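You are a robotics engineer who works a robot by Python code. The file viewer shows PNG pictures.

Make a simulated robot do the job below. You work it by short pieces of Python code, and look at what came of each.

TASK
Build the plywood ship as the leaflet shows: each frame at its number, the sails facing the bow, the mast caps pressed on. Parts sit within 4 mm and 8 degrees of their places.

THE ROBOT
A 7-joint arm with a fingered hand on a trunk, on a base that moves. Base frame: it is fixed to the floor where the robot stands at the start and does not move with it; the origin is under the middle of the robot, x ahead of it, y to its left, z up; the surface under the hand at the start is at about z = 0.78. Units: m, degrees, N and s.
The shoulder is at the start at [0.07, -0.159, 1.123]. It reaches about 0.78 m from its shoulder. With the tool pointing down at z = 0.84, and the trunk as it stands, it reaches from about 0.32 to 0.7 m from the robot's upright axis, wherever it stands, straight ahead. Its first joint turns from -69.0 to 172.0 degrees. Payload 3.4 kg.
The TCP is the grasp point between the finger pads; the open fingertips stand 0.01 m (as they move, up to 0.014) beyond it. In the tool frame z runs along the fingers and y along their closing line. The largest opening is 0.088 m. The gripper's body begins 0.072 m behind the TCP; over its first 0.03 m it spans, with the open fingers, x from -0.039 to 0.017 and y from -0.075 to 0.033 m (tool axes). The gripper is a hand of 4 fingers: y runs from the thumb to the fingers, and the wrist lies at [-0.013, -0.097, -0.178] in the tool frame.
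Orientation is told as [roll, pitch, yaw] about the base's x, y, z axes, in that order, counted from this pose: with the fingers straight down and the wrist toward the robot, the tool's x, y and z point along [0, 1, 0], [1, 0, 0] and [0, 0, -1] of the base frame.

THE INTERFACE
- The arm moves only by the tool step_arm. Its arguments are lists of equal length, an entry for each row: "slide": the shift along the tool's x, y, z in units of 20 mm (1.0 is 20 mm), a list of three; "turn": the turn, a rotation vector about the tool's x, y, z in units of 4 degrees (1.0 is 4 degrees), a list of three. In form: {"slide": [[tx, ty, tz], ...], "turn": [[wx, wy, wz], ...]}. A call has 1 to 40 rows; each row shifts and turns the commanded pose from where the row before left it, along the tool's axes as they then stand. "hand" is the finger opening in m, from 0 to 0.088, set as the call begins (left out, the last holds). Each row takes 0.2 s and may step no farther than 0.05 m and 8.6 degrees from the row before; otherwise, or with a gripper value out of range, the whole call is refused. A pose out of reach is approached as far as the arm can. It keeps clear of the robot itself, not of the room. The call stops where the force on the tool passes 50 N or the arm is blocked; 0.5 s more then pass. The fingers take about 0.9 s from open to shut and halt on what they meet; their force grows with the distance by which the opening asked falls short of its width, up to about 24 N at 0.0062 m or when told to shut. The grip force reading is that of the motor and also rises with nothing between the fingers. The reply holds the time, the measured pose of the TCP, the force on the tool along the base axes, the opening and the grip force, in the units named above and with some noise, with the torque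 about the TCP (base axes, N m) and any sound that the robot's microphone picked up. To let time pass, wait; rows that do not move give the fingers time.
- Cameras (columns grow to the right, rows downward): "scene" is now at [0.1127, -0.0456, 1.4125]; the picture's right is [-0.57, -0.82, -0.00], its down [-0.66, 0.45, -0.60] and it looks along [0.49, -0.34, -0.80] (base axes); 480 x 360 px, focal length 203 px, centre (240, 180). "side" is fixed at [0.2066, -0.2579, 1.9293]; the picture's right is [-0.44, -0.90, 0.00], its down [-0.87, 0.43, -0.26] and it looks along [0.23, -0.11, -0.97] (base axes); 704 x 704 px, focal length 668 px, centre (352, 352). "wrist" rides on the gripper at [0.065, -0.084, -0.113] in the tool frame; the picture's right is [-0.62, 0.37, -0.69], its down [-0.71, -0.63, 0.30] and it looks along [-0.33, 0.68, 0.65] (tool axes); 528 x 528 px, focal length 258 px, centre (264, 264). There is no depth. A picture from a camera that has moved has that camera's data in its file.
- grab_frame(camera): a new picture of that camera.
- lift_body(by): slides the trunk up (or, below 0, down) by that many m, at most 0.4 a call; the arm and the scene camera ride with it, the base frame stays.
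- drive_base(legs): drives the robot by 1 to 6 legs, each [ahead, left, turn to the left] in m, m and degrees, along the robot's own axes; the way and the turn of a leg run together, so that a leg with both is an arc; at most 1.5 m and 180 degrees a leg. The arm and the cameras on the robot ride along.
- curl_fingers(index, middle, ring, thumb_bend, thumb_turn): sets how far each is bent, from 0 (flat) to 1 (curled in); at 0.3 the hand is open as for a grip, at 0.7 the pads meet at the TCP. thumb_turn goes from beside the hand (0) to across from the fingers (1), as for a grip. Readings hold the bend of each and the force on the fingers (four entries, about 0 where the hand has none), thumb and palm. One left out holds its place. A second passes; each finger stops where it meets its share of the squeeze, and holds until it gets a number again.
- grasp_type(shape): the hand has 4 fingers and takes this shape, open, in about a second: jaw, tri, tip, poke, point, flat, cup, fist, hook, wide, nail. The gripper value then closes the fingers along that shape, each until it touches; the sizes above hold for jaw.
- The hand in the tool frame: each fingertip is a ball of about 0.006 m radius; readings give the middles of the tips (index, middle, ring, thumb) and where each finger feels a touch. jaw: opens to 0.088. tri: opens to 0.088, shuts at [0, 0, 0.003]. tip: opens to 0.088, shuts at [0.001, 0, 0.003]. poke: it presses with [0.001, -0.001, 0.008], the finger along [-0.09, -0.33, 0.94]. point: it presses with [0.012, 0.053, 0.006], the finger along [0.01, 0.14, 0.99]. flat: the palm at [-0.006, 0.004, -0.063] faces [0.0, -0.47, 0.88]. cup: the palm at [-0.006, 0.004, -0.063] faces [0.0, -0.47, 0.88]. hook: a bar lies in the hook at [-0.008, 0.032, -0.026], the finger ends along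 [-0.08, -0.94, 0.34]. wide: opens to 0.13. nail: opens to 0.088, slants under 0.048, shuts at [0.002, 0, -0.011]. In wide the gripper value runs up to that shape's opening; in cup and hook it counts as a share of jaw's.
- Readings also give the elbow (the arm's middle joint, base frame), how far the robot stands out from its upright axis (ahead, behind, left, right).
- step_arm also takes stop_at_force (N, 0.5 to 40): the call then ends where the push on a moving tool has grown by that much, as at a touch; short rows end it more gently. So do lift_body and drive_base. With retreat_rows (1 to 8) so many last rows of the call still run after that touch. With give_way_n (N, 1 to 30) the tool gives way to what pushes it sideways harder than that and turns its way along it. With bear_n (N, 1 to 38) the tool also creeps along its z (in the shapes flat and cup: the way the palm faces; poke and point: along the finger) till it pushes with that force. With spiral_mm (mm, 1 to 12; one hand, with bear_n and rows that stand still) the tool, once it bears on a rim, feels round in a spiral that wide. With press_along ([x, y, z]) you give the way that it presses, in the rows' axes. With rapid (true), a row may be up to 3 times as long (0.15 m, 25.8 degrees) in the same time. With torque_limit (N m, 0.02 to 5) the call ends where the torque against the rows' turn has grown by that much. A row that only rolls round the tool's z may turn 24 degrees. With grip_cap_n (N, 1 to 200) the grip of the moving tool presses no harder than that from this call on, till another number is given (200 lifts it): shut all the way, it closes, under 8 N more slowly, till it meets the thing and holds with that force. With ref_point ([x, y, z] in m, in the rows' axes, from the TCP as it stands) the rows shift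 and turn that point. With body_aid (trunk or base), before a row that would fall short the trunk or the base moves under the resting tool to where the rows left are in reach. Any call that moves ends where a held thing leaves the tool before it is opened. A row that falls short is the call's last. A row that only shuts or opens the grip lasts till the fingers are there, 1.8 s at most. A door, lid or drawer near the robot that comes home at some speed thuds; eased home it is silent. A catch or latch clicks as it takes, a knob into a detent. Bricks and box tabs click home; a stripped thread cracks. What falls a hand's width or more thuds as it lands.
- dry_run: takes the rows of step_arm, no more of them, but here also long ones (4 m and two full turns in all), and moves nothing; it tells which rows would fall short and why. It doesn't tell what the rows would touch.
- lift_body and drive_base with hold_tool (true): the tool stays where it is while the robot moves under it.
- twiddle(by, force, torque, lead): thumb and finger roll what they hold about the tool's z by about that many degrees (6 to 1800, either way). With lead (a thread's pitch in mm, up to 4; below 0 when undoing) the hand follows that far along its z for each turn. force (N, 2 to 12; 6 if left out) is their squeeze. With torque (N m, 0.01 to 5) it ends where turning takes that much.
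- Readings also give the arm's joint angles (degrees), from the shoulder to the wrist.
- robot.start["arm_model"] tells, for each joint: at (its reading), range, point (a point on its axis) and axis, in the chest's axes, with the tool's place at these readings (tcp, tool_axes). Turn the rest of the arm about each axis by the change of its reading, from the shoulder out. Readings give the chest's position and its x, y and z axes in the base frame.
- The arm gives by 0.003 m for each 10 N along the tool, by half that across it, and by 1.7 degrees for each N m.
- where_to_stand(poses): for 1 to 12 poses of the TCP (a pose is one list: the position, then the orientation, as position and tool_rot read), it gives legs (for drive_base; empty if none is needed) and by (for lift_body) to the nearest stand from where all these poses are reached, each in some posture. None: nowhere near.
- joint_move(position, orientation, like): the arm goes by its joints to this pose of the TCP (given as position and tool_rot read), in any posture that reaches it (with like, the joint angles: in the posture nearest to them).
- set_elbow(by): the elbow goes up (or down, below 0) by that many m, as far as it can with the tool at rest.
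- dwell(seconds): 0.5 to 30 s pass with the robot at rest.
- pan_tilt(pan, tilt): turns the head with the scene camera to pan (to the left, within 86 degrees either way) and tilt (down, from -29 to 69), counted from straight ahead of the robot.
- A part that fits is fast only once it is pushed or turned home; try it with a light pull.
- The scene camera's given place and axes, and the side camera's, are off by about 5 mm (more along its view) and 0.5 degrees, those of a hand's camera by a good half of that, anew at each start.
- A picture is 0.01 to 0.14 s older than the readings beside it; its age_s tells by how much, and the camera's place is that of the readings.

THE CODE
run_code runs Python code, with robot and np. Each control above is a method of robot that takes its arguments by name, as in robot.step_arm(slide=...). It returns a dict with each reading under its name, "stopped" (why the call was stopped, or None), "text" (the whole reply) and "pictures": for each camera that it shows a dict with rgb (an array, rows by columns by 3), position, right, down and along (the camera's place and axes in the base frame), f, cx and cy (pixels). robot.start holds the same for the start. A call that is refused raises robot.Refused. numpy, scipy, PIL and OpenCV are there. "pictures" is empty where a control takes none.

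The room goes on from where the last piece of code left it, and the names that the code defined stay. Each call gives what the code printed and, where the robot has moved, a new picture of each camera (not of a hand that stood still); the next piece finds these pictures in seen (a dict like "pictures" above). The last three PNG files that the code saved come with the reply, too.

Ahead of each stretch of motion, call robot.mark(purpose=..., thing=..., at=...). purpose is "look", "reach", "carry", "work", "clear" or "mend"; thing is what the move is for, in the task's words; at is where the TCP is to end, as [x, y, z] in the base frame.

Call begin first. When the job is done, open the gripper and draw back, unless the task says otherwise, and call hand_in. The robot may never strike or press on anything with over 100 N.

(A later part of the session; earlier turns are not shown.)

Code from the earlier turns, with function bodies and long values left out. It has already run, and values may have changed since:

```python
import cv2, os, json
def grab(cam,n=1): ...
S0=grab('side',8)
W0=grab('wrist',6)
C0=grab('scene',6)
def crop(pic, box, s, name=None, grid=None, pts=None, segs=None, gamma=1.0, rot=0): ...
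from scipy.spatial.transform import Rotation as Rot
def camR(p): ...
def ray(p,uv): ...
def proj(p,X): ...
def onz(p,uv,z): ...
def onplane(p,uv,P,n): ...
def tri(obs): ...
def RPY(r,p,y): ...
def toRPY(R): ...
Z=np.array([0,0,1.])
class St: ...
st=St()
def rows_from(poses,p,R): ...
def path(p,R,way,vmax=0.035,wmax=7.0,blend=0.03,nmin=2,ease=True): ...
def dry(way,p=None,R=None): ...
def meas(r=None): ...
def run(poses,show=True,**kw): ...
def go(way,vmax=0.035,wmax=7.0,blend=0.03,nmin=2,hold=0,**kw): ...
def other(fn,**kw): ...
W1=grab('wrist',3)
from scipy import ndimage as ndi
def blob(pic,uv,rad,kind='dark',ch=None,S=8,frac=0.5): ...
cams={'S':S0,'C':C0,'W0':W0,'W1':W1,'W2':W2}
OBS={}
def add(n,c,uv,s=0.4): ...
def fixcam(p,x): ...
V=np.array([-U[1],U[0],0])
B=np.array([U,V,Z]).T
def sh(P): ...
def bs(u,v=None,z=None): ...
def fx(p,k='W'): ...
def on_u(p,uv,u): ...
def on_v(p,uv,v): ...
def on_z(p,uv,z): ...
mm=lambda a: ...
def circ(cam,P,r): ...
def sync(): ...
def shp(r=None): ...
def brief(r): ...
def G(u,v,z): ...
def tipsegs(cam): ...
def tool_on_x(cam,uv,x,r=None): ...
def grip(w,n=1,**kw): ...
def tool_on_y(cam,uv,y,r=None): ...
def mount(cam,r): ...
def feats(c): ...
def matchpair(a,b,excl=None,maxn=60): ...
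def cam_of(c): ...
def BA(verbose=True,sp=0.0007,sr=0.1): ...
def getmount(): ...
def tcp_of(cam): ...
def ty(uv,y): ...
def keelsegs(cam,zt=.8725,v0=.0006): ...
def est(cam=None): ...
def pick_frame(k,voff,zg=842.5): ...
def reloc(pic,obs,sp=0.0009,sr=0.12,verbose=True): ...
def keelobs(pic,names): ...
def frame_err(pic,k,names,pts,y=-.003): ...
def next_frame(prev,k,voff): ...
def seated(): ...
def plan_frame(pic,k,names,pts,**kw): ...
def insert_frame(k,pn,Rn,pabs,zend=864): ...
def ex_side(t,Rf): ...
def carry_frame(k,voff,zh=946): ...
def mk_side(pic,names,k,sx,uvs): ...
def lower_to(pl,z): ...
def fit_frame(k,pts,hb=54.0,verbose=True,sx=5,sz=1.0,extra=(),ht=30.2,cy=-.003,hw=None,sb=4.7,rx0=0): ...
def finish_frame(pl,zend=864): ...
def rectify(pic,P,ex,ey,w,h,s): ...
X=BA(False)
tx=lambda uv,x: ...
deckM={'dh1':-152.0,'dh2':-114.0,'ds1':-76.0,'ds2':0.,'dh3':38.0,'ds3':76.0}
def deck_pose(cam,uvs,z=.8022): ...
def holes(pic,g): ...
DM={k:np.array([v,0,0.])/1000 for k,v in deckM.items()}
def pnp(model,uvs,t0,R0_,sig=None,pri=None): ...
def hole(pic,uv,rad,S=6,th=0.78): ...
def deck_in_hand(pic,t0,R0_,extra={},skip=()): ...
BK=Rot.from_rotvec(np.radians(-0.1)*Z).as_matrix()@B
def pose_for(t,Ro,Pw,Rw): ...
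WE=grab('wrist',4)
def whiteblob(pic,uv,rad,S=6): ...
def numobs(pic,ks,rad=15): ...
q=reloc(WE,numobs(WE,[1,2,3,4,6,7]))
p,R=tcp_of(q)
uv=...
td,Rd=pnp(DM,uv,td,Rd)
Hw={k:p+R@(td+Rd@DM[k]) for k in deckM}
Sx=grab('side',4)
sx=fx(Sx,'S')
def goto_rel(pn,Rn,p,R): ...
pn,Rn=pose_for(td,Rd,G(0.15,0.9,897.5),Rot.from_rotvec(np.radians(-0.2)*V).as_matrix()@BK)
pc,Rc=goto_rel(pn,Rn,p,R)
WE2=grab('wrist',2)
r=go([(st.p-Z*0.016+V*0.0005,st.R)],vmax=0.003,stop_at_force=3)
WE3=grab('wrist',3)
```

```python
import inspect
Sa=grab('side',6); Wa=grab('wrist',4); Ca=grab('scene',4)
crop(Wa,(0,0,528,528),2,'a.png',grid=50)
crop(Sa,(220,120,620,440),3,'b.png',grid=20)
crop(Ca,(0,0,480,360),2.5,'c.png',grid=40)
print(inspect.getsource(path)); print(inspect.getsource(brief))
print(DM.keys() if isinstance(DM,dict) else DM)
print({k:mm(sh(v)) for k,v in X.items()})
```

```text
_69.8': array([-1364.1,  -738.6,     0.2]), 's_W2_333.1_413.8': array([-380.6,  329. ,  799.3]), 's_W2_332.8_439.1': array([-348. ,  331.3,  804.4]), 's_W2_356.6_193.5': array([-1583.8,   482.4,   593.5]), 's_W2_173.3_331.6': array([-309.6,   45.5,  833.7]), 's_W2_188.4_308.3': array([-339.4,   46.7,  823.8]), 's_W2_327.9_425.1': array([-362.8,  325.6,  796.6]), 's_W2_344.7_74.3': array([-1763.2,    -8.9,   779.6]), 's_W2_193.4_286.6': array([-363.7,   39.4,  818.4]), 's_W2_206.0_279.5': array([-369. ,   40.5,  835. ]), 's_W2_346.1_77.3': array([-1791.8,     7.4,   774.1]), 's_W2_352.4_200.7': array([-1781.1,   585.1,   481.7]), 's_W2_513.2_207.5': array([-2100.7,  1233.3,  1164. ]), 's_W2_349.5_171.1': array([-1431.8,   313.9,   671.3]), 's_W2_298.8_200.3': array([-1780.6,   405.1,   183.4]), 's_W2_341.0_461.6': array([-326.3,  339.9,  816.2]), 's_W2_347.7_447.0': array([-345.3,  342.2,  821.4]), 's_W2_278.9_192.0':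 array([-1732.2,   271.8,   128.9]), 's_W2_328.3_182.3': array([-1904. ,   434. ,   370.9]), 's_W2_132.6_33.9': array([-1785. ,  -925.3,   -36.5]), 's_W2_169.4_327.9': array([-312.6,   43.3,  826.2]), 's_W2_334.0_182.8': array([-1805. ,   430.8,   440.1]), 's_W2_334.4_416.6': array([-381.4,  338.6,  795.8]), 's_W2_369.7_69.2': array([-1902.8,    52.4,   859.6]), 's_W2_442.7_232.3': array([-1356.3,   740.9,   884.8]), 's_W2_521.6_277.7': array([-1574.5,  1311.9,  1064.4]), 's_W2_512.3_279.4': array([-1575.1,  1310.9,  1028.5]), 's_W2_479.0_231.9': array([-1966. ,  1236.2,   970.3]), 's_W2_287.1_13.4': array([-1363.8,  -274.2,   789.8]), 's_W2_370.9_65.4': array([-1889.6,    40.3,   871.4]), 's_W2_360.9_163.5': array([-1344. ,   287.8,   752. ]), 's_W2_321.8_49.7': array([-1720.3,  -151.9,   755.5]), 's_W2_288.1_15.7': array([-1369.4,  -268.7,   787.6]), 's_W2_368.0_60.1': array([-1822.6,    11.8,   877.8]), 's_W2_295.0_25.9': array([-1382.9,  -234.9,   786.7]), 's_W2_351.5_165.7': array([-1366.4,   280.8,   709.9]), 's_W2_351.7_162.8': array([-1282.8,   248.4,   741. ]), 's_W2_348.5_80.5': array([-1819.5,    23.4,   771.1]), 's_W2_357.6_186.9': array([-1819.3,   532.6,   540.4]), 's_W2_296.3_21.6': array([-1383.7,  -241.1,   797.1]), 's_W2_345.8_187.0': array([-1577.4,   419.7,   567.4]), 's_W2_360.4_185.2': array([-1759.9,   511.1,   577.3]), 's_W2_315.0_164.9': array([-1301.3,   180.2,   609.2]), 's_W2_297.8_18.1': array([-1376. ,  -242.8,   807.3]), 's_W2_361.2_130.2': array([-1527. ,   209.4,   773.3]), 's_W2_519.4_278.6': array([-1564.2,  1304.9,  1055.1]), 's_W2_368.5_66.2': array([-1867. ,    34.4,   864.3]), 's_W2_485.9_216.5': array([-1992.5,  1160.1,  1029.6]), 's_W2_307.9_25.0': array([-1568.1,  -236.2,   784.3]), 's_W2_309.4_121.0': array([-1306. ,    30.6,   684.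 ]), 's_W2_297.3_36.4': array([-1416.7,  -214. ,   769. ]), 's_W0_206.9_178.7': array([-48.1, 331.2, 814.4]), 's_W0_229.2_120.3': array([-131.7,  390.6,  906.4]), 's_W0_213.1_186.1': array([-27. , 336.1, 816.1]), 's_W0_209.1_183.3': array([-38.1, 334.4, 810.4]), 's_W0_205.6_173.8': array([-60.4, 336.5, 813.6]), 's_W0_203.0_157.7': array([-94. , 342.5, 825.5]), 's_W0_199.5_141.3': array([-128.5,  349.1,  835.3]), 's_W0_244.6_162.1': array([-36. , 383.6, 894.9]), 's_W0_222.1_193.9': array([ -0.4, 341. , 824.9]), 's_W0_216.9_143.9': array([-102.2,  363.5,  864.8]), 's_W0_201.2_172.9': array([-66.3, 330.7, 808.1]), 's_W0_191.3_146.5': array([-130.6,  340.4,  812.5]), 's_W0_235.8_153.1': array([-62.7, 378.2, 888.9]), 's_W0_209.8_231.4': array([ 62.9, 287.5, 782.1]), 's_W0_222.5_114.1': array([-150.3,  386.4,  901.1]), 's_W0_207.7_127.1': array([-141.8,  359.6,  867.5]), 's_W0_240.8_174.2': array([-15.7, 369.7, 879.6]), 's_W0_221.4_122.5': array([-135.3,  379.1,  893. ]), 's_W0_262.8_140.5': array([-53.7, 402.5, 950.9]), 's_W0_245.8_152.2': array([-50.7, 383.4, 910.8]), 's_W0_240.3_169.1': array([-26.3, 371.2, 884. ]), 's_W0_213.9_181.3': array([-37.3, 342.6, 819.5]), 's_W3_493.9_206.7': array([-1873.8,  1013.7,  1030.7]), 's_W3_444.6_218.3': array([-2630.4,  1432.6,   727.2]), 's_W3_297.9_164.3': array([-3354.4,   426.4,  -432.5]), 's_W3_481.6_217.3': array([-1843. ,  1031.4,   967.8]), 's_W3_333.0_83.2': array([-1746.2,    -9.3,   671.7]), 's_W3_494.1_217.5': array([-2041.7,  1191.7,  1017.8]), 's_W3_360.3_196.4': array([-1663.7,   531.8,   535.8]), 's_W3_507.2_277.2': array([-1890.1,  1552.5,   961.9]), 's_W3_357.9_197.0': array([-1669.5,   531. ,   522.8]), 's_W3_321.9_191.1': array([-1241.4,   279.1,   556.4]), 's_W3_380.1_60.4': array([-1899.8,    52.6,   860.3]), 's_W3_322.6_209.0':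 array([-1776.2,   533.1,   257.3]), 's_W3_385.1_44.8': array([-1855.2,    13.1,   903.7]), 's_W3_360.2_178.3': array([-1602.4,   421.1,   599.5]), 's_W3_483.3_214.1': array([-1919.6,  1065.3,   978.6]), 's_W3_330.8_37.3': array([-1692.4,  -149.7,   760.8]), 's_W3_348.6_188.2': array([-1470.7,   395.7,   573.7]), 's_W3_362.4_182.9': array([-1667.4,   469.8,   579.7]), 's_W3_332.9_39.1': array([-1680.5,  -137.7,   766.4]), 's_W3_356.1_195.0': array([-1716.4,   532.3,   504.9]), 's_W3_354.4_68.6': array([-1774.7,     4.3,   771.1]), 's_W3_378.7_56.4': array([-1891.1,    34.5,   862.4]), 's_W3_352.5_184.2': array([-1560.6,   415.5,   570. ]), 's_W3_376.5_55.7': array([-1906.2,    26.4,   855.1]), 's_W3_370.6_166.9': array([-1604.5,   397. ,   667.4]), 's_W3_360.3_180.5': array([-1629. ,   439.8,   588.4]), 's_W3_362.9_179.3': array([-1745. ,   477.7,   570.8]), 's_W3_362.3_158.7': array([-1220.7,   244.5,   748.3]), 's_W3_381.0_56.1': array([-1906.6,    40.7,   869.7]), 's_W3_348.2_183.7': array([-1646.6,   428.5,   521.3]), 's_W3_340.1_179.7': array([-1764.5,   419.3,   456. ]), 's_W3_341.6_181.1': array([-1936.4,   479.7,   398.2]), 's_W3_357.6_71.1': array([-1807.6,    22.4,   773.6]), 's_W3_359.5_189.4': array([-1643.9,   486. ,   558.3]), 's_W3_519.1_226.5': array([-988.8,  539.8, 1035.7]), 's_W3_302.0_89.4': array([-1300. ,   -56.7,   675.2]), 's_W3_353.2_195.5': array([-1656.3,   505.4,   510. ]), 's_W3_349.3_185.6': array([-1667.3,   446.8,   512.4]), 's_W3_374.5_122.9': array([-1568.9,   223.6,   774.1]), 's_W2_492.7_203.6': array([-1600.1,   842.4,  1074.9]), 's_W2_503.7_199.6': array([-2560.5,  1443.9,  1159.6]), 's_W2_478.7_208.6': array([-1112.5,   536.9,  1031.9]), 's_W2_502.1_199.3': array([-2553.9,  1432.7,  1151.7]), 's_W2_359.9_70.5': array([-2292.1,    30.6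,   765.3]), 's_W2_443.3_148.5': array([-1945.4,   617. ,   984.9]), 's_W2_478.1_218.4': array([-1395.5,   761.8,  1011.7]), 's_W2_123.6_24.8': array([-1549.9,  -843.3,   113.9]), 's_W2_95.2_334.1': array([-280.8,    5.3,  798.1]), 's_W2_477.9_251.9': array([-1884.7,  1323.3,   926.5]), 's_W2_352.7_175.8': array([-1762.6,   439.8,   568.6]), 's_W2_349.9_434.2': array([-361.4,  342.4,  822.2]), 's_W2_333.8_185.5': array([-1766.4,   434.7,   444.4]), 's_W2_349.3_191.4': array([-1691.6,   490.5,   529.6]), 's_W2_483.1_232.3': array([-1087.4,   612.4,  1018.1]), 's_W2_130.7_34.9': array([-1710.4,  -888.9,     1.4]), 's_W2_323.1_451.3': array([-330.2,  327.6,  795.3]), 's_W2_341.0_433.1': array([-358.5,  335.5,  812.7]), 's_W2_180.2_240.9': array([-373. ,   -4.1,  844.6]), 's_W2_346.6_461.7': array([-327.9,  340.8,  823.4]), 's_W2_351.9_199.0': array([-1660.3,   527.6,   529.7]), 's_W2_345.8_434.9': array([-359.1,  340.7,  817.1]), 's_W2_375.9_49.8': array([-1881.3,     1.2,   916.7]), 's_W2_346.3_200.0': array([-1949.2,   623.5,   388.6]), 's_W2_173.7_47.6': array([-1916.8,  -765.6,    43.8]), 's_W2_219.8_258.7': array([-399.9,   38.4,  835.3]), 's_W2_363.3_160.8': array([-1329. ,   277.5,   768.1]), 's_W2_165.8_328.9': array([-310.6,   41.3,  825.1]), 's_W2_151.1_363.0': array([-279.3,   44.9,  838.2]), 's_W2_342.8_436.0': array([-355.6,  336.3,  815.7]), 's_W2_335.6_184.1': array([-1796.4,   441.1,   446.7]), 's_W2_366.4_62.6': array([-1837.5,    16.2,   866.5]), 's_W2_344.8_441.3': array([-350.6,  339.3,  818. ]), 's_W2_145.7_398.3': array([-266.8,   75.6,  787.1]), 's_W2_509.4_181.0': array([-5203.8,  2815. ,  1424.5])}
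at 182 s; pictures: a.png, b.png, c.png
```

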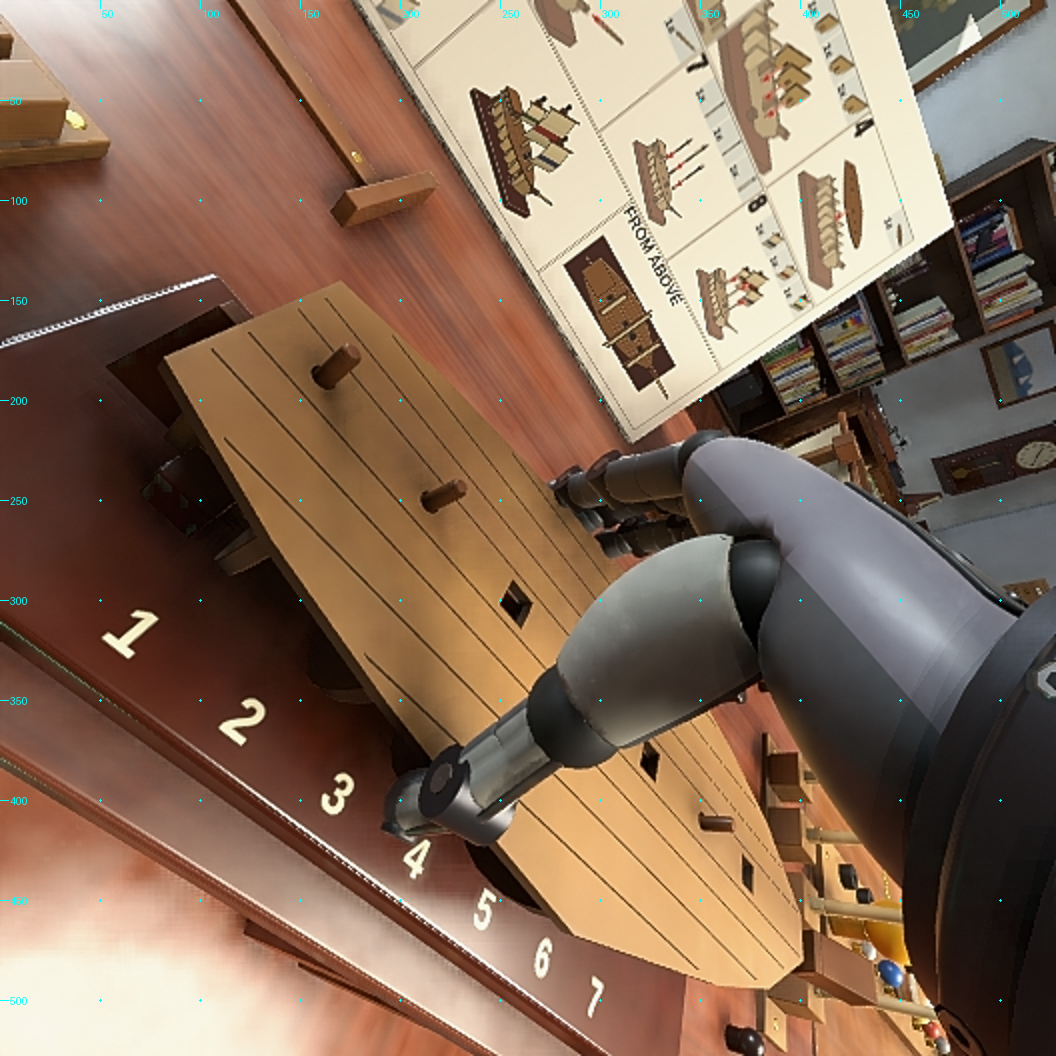

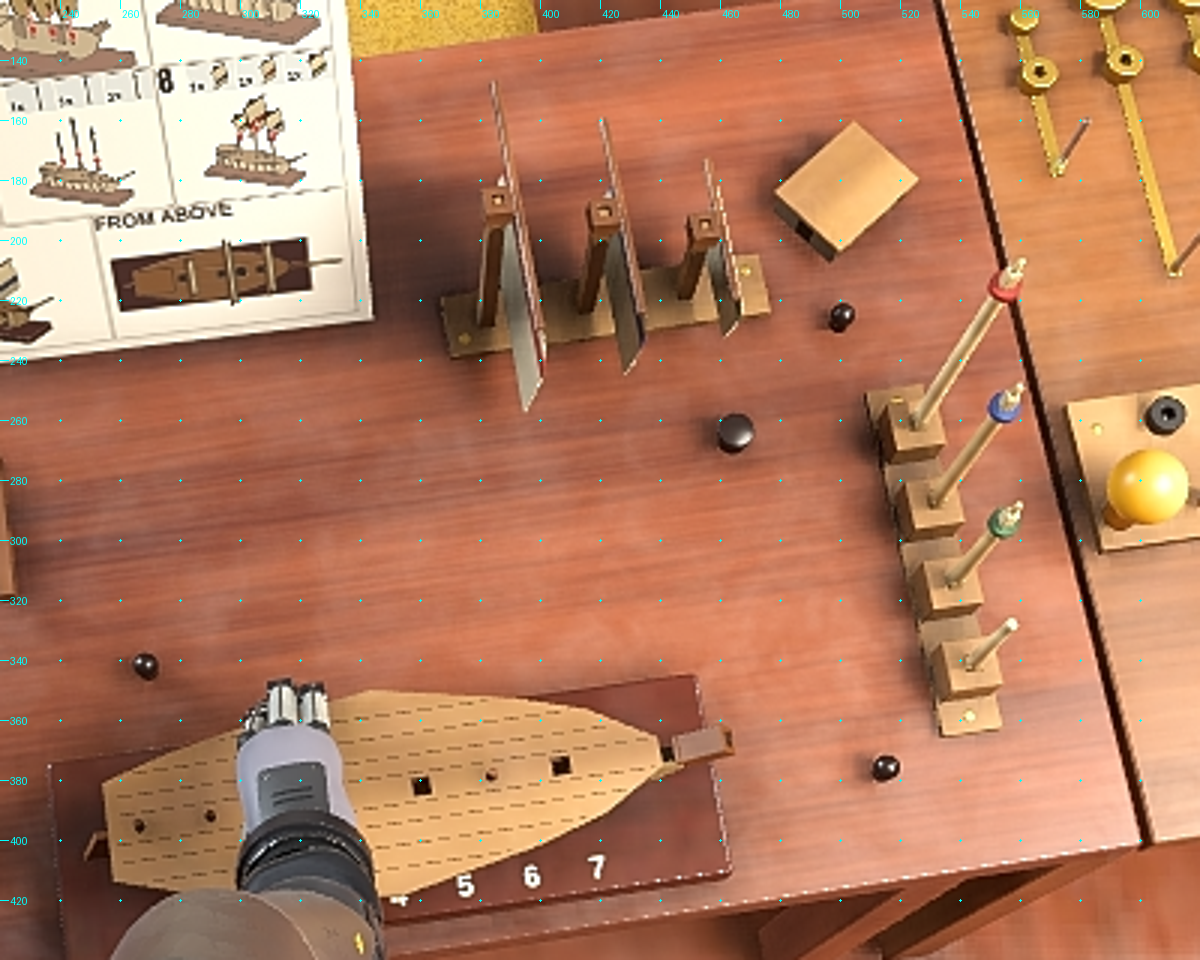

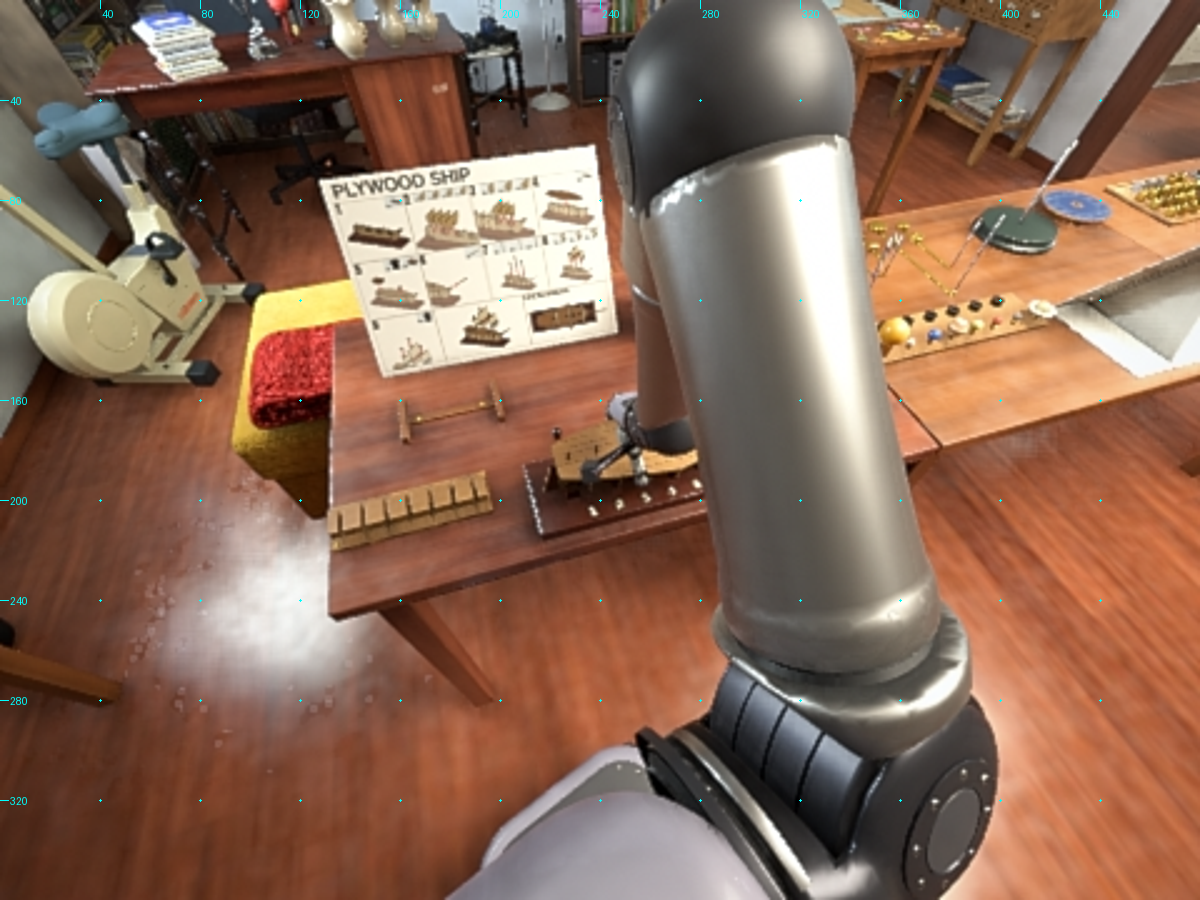

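```python
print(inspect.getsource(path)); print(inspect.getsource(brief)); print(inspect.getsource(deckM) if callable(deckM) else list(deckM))
print({k:mm(v) for k,v in DM.items()})
print({k:mm(sh(v)) for k,v in X.items() if not k.startswith('s_')})
robot.mark(purpose='clear',thing='deck',at=(st.p+np.array([0,0,0.06])).tolist())
r=grip(0.125,n=2)
Wb=grab('wrist',4); Sb=grab('side',4)
crop(Wb,(0,0,528,528),2,'a.png',grid=50)
```

```text
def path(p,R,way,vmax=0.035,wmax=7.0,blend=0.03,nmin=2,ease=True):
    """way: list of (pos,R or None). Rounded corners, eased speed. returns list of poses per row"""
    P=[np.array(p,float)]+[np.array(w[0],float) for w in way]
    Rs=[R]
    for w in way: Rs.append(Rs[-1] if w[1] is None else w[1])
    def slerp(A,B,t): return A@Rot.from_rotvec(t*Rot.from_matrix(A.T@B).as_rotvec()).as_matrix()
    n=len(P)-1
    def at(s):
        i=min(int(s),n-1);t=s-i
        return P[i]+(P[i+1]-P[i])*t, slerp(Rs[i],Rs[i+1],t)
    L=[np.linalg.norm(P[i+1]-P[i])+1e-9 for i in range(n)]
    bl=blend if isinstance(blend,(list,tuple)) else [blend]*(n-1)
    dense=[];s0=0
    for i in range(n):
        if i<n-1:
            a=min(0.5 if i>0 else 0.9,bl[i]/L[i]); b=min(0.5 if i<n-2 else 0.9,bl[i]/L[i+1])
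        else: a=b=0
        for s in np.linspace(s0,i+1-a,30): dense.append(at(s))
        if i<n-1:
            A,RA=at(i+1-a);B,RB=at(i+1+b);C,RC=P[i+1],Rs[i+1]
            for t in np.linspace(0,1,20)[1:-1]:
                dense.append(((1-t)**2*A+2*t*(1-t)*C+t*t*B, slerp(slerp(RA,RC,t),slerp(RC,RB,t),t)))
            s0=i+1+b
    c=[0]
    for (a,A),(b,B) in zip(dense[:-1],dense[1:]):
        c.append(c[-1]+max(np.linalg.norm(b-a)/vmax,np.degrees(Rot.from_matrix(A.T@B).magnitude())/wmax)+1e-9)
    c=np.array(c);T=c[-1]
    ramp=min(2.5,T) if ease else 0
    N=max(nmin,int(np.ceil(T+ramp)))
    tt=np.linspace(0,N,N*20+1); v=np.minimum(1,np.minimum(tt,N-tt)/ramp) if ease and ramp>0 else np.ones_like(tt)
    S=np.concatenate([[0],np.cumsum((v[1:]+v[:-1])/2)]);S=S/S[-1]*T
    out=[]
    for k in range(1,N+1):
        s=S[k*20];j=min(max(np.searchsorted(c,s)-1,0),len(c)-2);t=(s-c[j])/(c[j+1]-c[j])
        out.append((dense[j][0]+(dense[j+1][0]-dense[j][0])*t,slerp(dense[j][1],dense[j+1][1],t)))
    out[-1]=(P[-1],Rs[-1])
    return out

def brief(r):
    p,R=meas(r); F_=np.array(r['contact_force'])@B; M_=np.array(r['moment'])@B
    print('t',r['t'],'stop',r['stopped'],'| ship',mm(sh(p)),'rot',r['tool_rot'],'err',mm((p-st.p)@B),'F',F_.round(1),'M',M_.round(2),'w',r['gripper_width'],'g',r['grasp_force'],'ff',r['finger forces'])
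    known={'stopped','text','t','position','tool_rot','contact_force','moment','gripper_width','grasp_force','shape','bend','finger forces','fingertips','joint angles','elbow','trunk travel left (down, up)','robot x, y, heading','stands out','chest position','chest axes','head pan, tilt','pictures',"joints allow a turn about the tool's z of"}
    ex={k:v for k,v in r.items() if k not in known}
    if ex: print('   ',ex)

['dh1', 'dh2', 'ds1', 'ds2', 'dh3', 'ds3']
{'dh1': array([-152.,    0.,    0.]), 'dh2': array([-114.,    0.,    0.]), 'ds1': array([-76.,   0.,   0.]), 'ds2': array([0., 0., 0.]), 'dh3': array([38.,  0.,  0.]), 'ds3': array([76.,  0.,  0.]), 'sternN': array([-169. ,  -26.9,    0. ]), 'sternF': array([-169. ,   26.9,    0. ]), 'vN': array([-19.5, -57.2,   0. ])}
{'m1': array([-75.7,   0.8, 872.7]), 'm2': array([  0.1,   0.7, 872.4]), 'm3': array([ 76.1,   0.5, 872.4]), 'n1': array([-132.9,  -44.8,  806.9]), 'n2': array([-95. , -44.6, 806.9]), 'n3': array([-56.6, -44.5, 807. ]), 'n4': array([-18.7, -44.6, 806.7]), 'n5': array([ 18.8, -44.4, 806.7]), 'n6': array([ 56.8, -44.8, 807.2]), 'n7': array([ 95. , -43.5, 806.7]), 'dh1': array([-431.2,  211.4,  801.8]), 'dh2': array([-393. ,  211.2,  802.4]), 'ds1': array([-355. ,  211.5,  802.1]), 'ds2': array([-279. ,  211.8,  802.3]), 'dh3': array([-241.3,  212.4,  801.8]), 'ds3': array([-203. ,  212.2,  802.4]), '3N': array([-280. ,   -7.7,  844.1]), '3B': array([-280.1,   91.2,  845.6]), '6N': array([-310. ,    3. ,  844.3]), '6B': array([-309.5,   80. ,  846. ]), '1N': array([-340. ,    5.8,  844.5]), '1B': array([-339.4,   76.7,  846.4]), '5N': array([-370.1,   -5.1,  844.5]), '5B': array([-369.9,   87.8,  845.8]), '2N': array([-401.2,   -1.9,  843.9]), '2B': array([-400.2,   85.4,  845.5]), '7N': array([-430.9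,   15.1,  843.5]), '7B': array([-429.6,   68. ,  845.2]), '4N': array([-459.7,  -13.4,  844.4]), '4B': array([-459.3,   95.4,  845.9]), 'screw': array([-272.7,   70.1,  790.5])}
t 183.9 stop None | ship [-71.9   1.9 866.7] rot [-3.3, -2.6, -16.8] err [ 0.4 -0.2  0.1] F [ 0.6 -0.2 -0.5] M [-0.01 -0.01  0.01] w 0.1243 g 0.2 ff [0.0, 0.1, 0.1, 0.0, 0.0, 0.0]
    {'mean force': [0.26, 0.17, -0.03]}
at 184 s; pictures: scene, wrist, side, a.png
```

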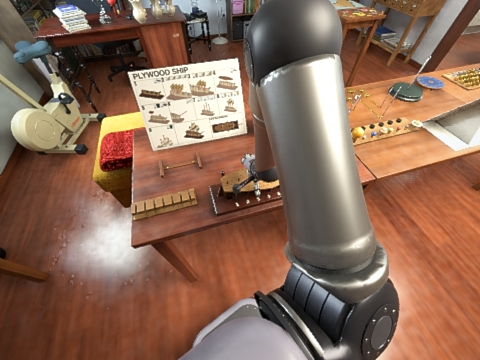

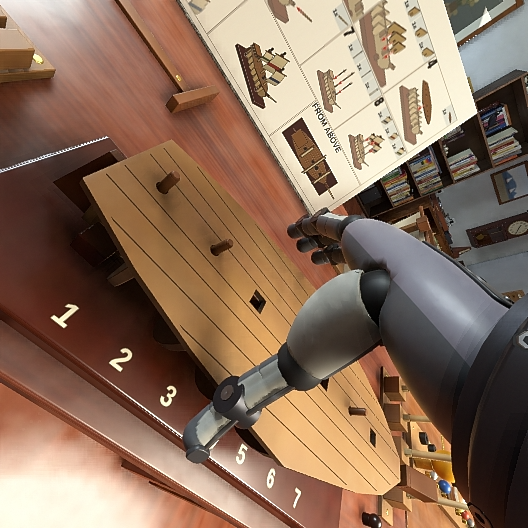

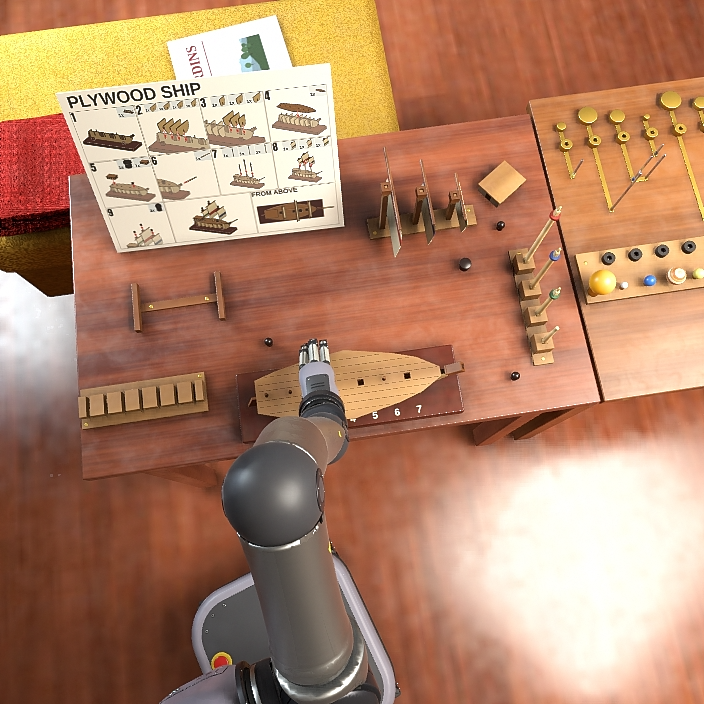

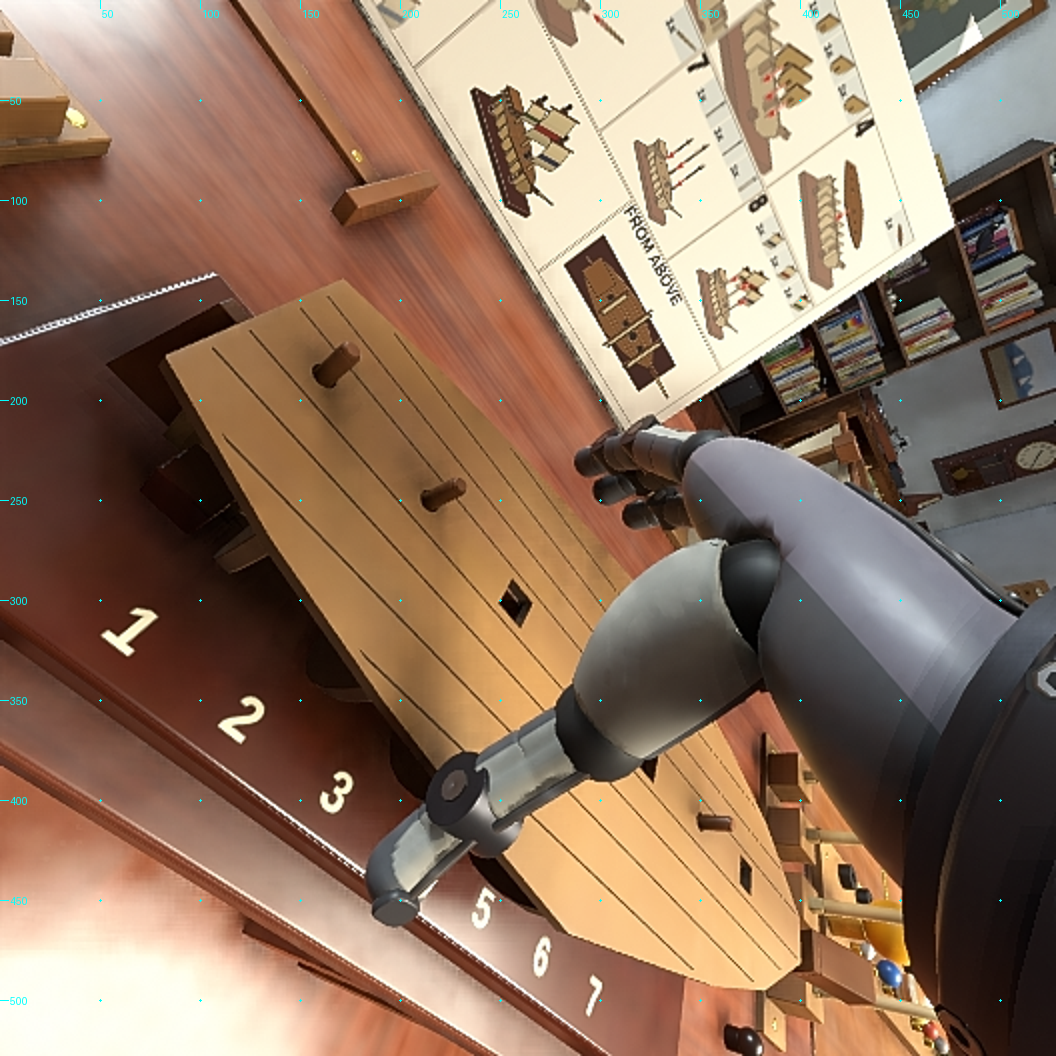

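```python
c=reloc(Wb,numobs(Wb,[1,2,3,6,7],rad=16))
crop(Wb,(60,120,300,340),5,'a.png',grid=10,gamma=0.6)
crop(Wb,(240,340,420,510),6,'b.png',grid=10,gamma=0.8)
for z in (875.5,877):
    print(z,[ (k,proj(c,G(u,v,z)).round(1).tolist()) for k,u,v in [('m1',-75.9,.7),('m2',0.1,.7),('m3',76.1,.6),('p1',-152,.8),('p2',-114,.8),('p3',38,.6),('sN',-169,-26.1),('sF',-169,27.7)]])
```

```text
reloc shift [0.7 0.7 0.3] [0.01 0.04 0.  ] res [[-0.0, 0.0], [0.1, -0.0], [0.1, -0.0], [0.1, 0.1], [-0.2, -0.0]]
875.5 [('m1', [256.4, 302.2]), ('m2', [322.7, 380.2]), ('m3', [371.3, 437.5]), ('p1', [160.4, 189.0]), ('p2', [213.2, 251.1]), ('p3', [348.6, 410.9]), ('sN', [80.7, 179.2]), ('sF', [169.7, 140.4])]
877 [('m1', [258.3, 301.6]), ('m2', [324.7, 380.2]), ('m3', [373.2, 437.7]), ('p1', [162.0, 187.5]), ('p2', [215.0, 250.2]), ('p3', [350.6, 411.0]), ('sN', [82.0, 177.2]), ('sF', [171.2, 138.7])]
at 184 s; pictures: a.png, b.png
```

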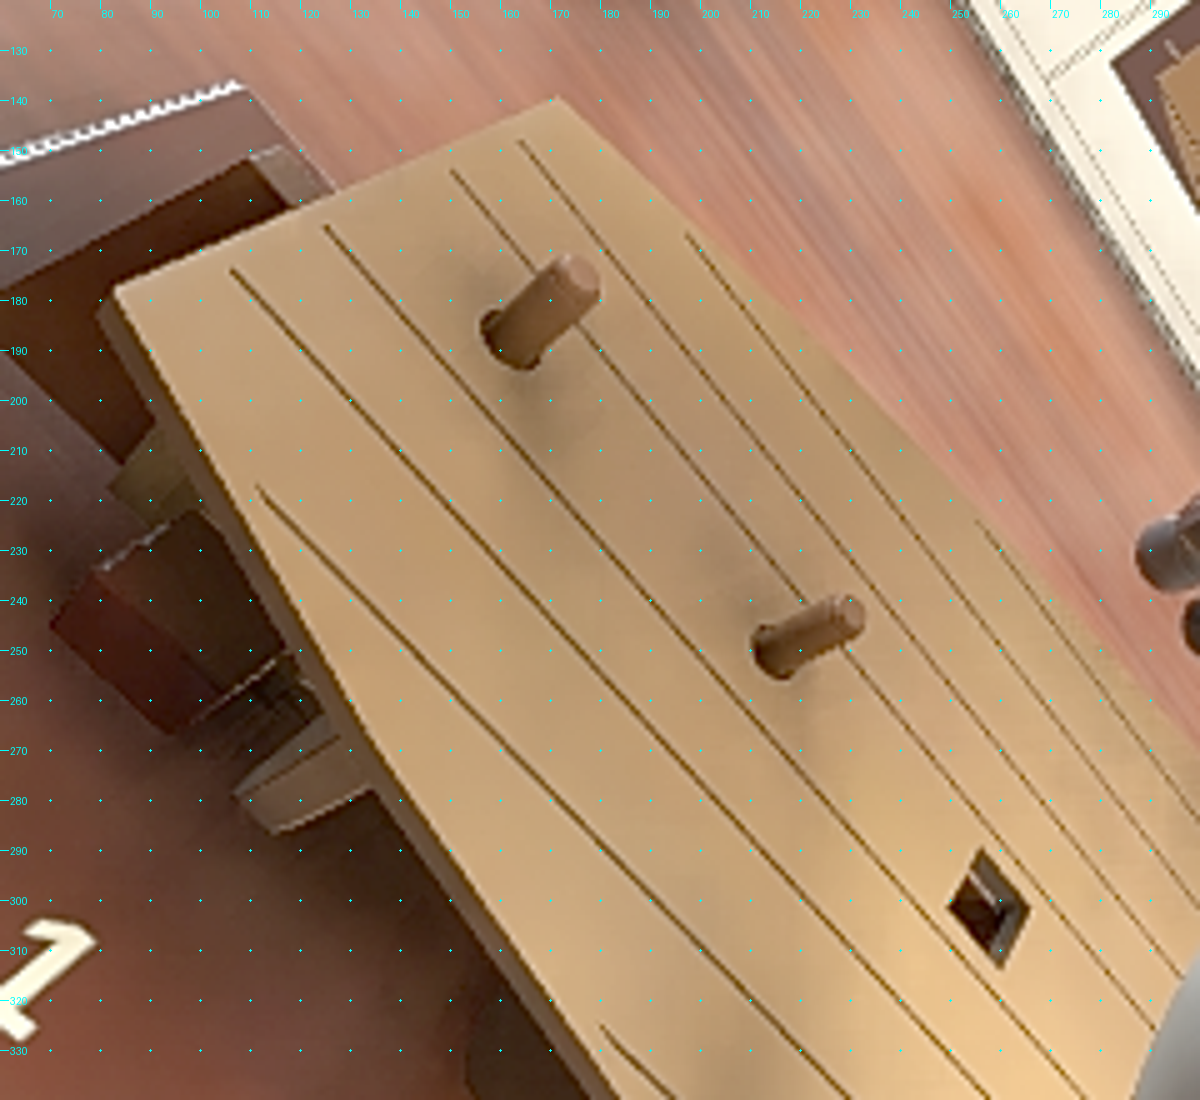

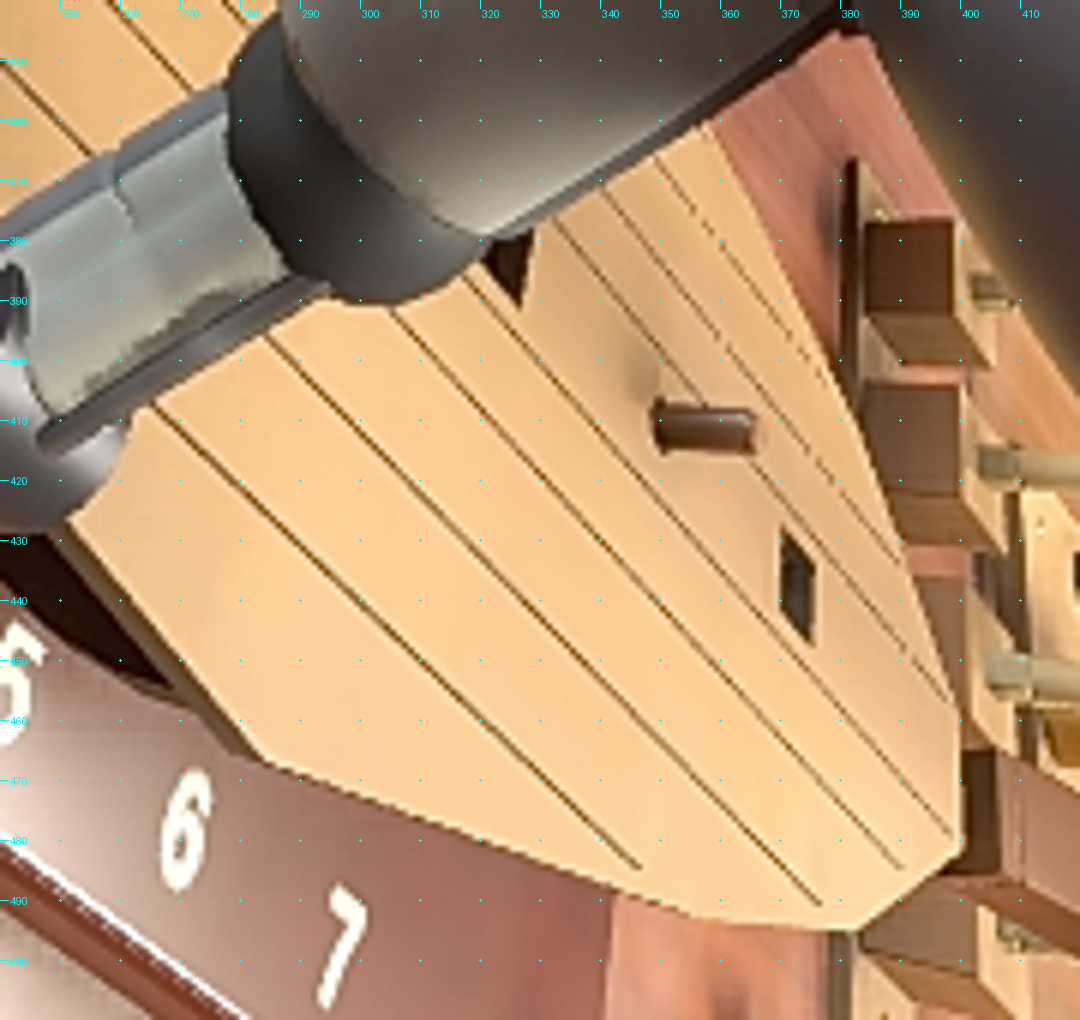

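```python
Sg=grab('side',16)
crop(Sg,(440,150,540,290),8,'a.png',grid=10,gamma=0.8)
crop(W0,(0,0,528,528),2,'b.png',grid=50)
crop(W1,(0,0,528,528),2,'c.png',grid=50)
print(list(cams.keys()))
```

```text
['S', 'C', 'W0', 'W1', 'W2', 'W3', 'W6', 'W4', 'W5', 'WD0']
at 184 s; pictures: a.png, b.png, c.png
```

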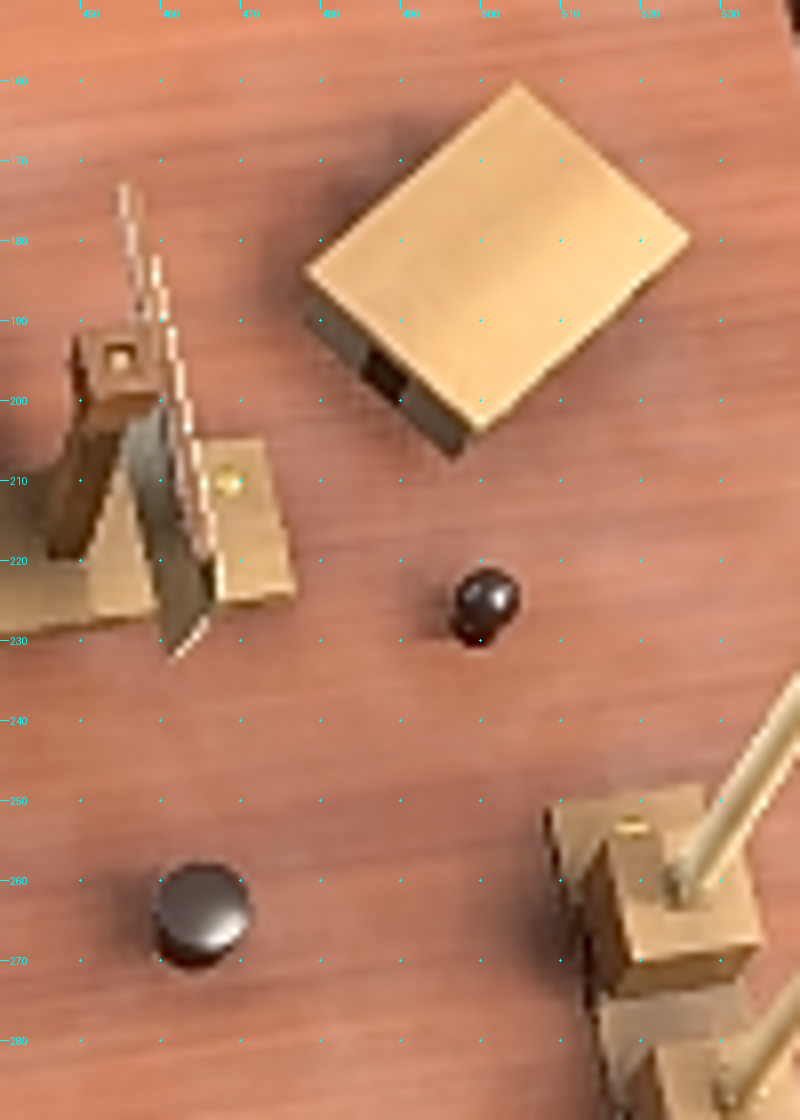

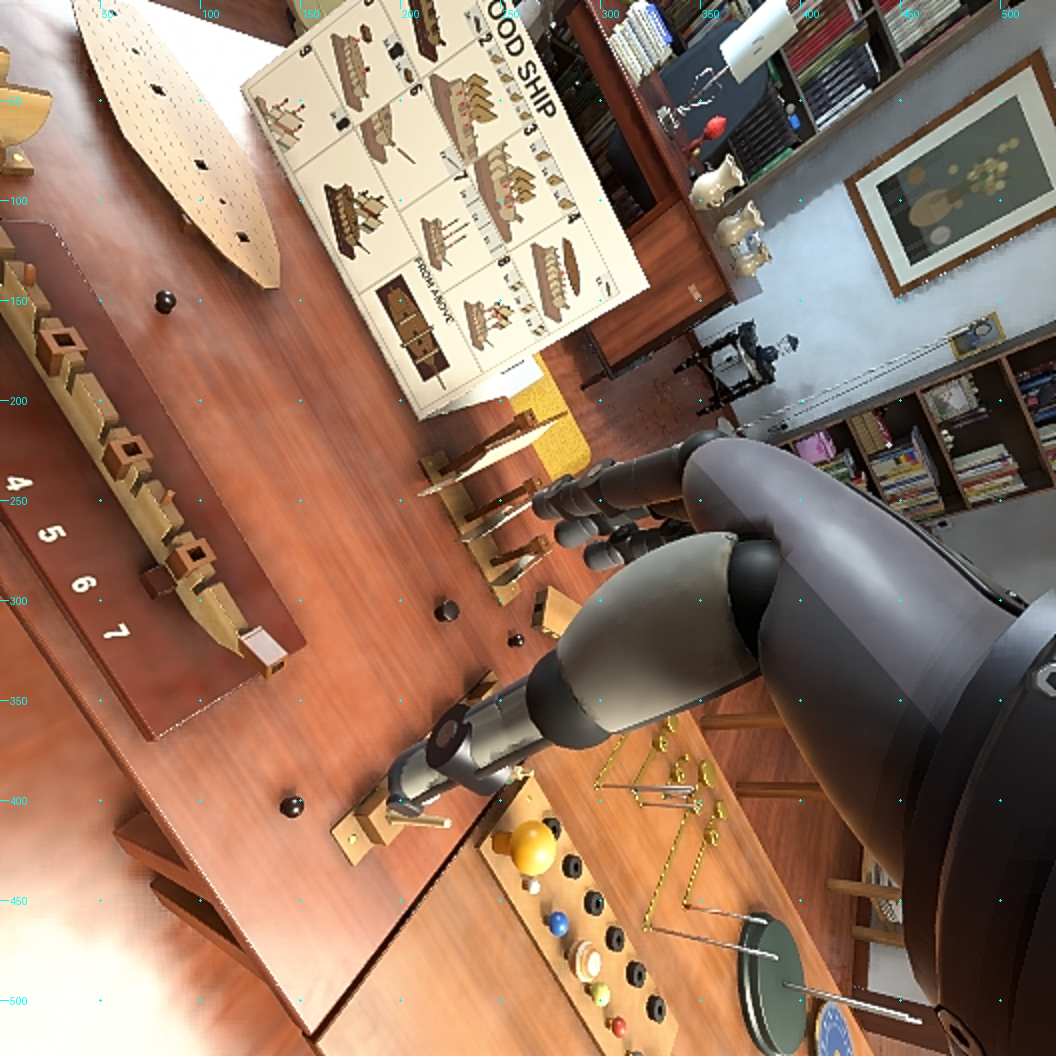

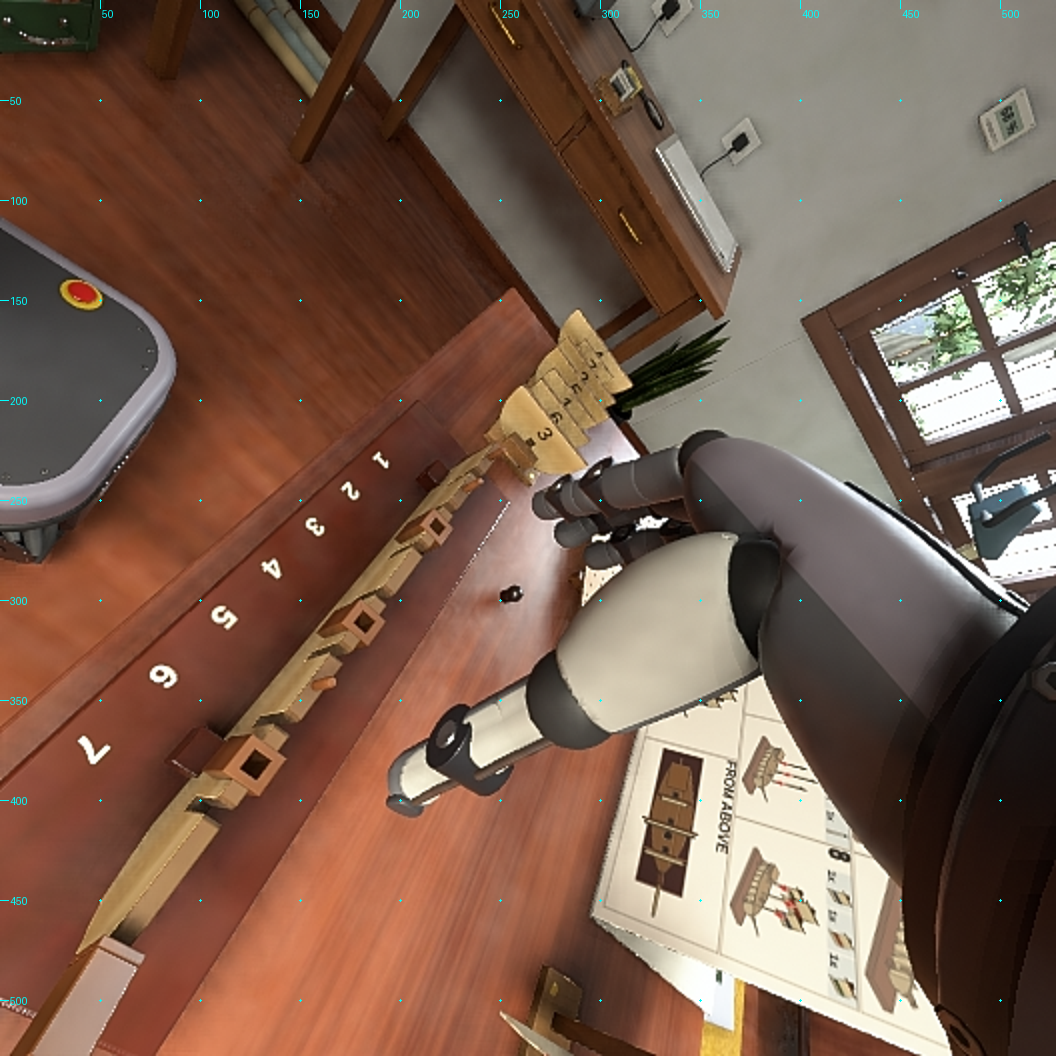

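```python
crop(W0,(205,255,295,335),12,'a.png',grid=10,gamma=0.7)
crop(C0,(240,90,400,210),7,'b.png',grid=10,gamma=0.8)
crop(Sg,(90,160,210,260),9,'c.png',grid=10)
```

```text
at 184 s; pictures: a.png, b.png, c.png
```

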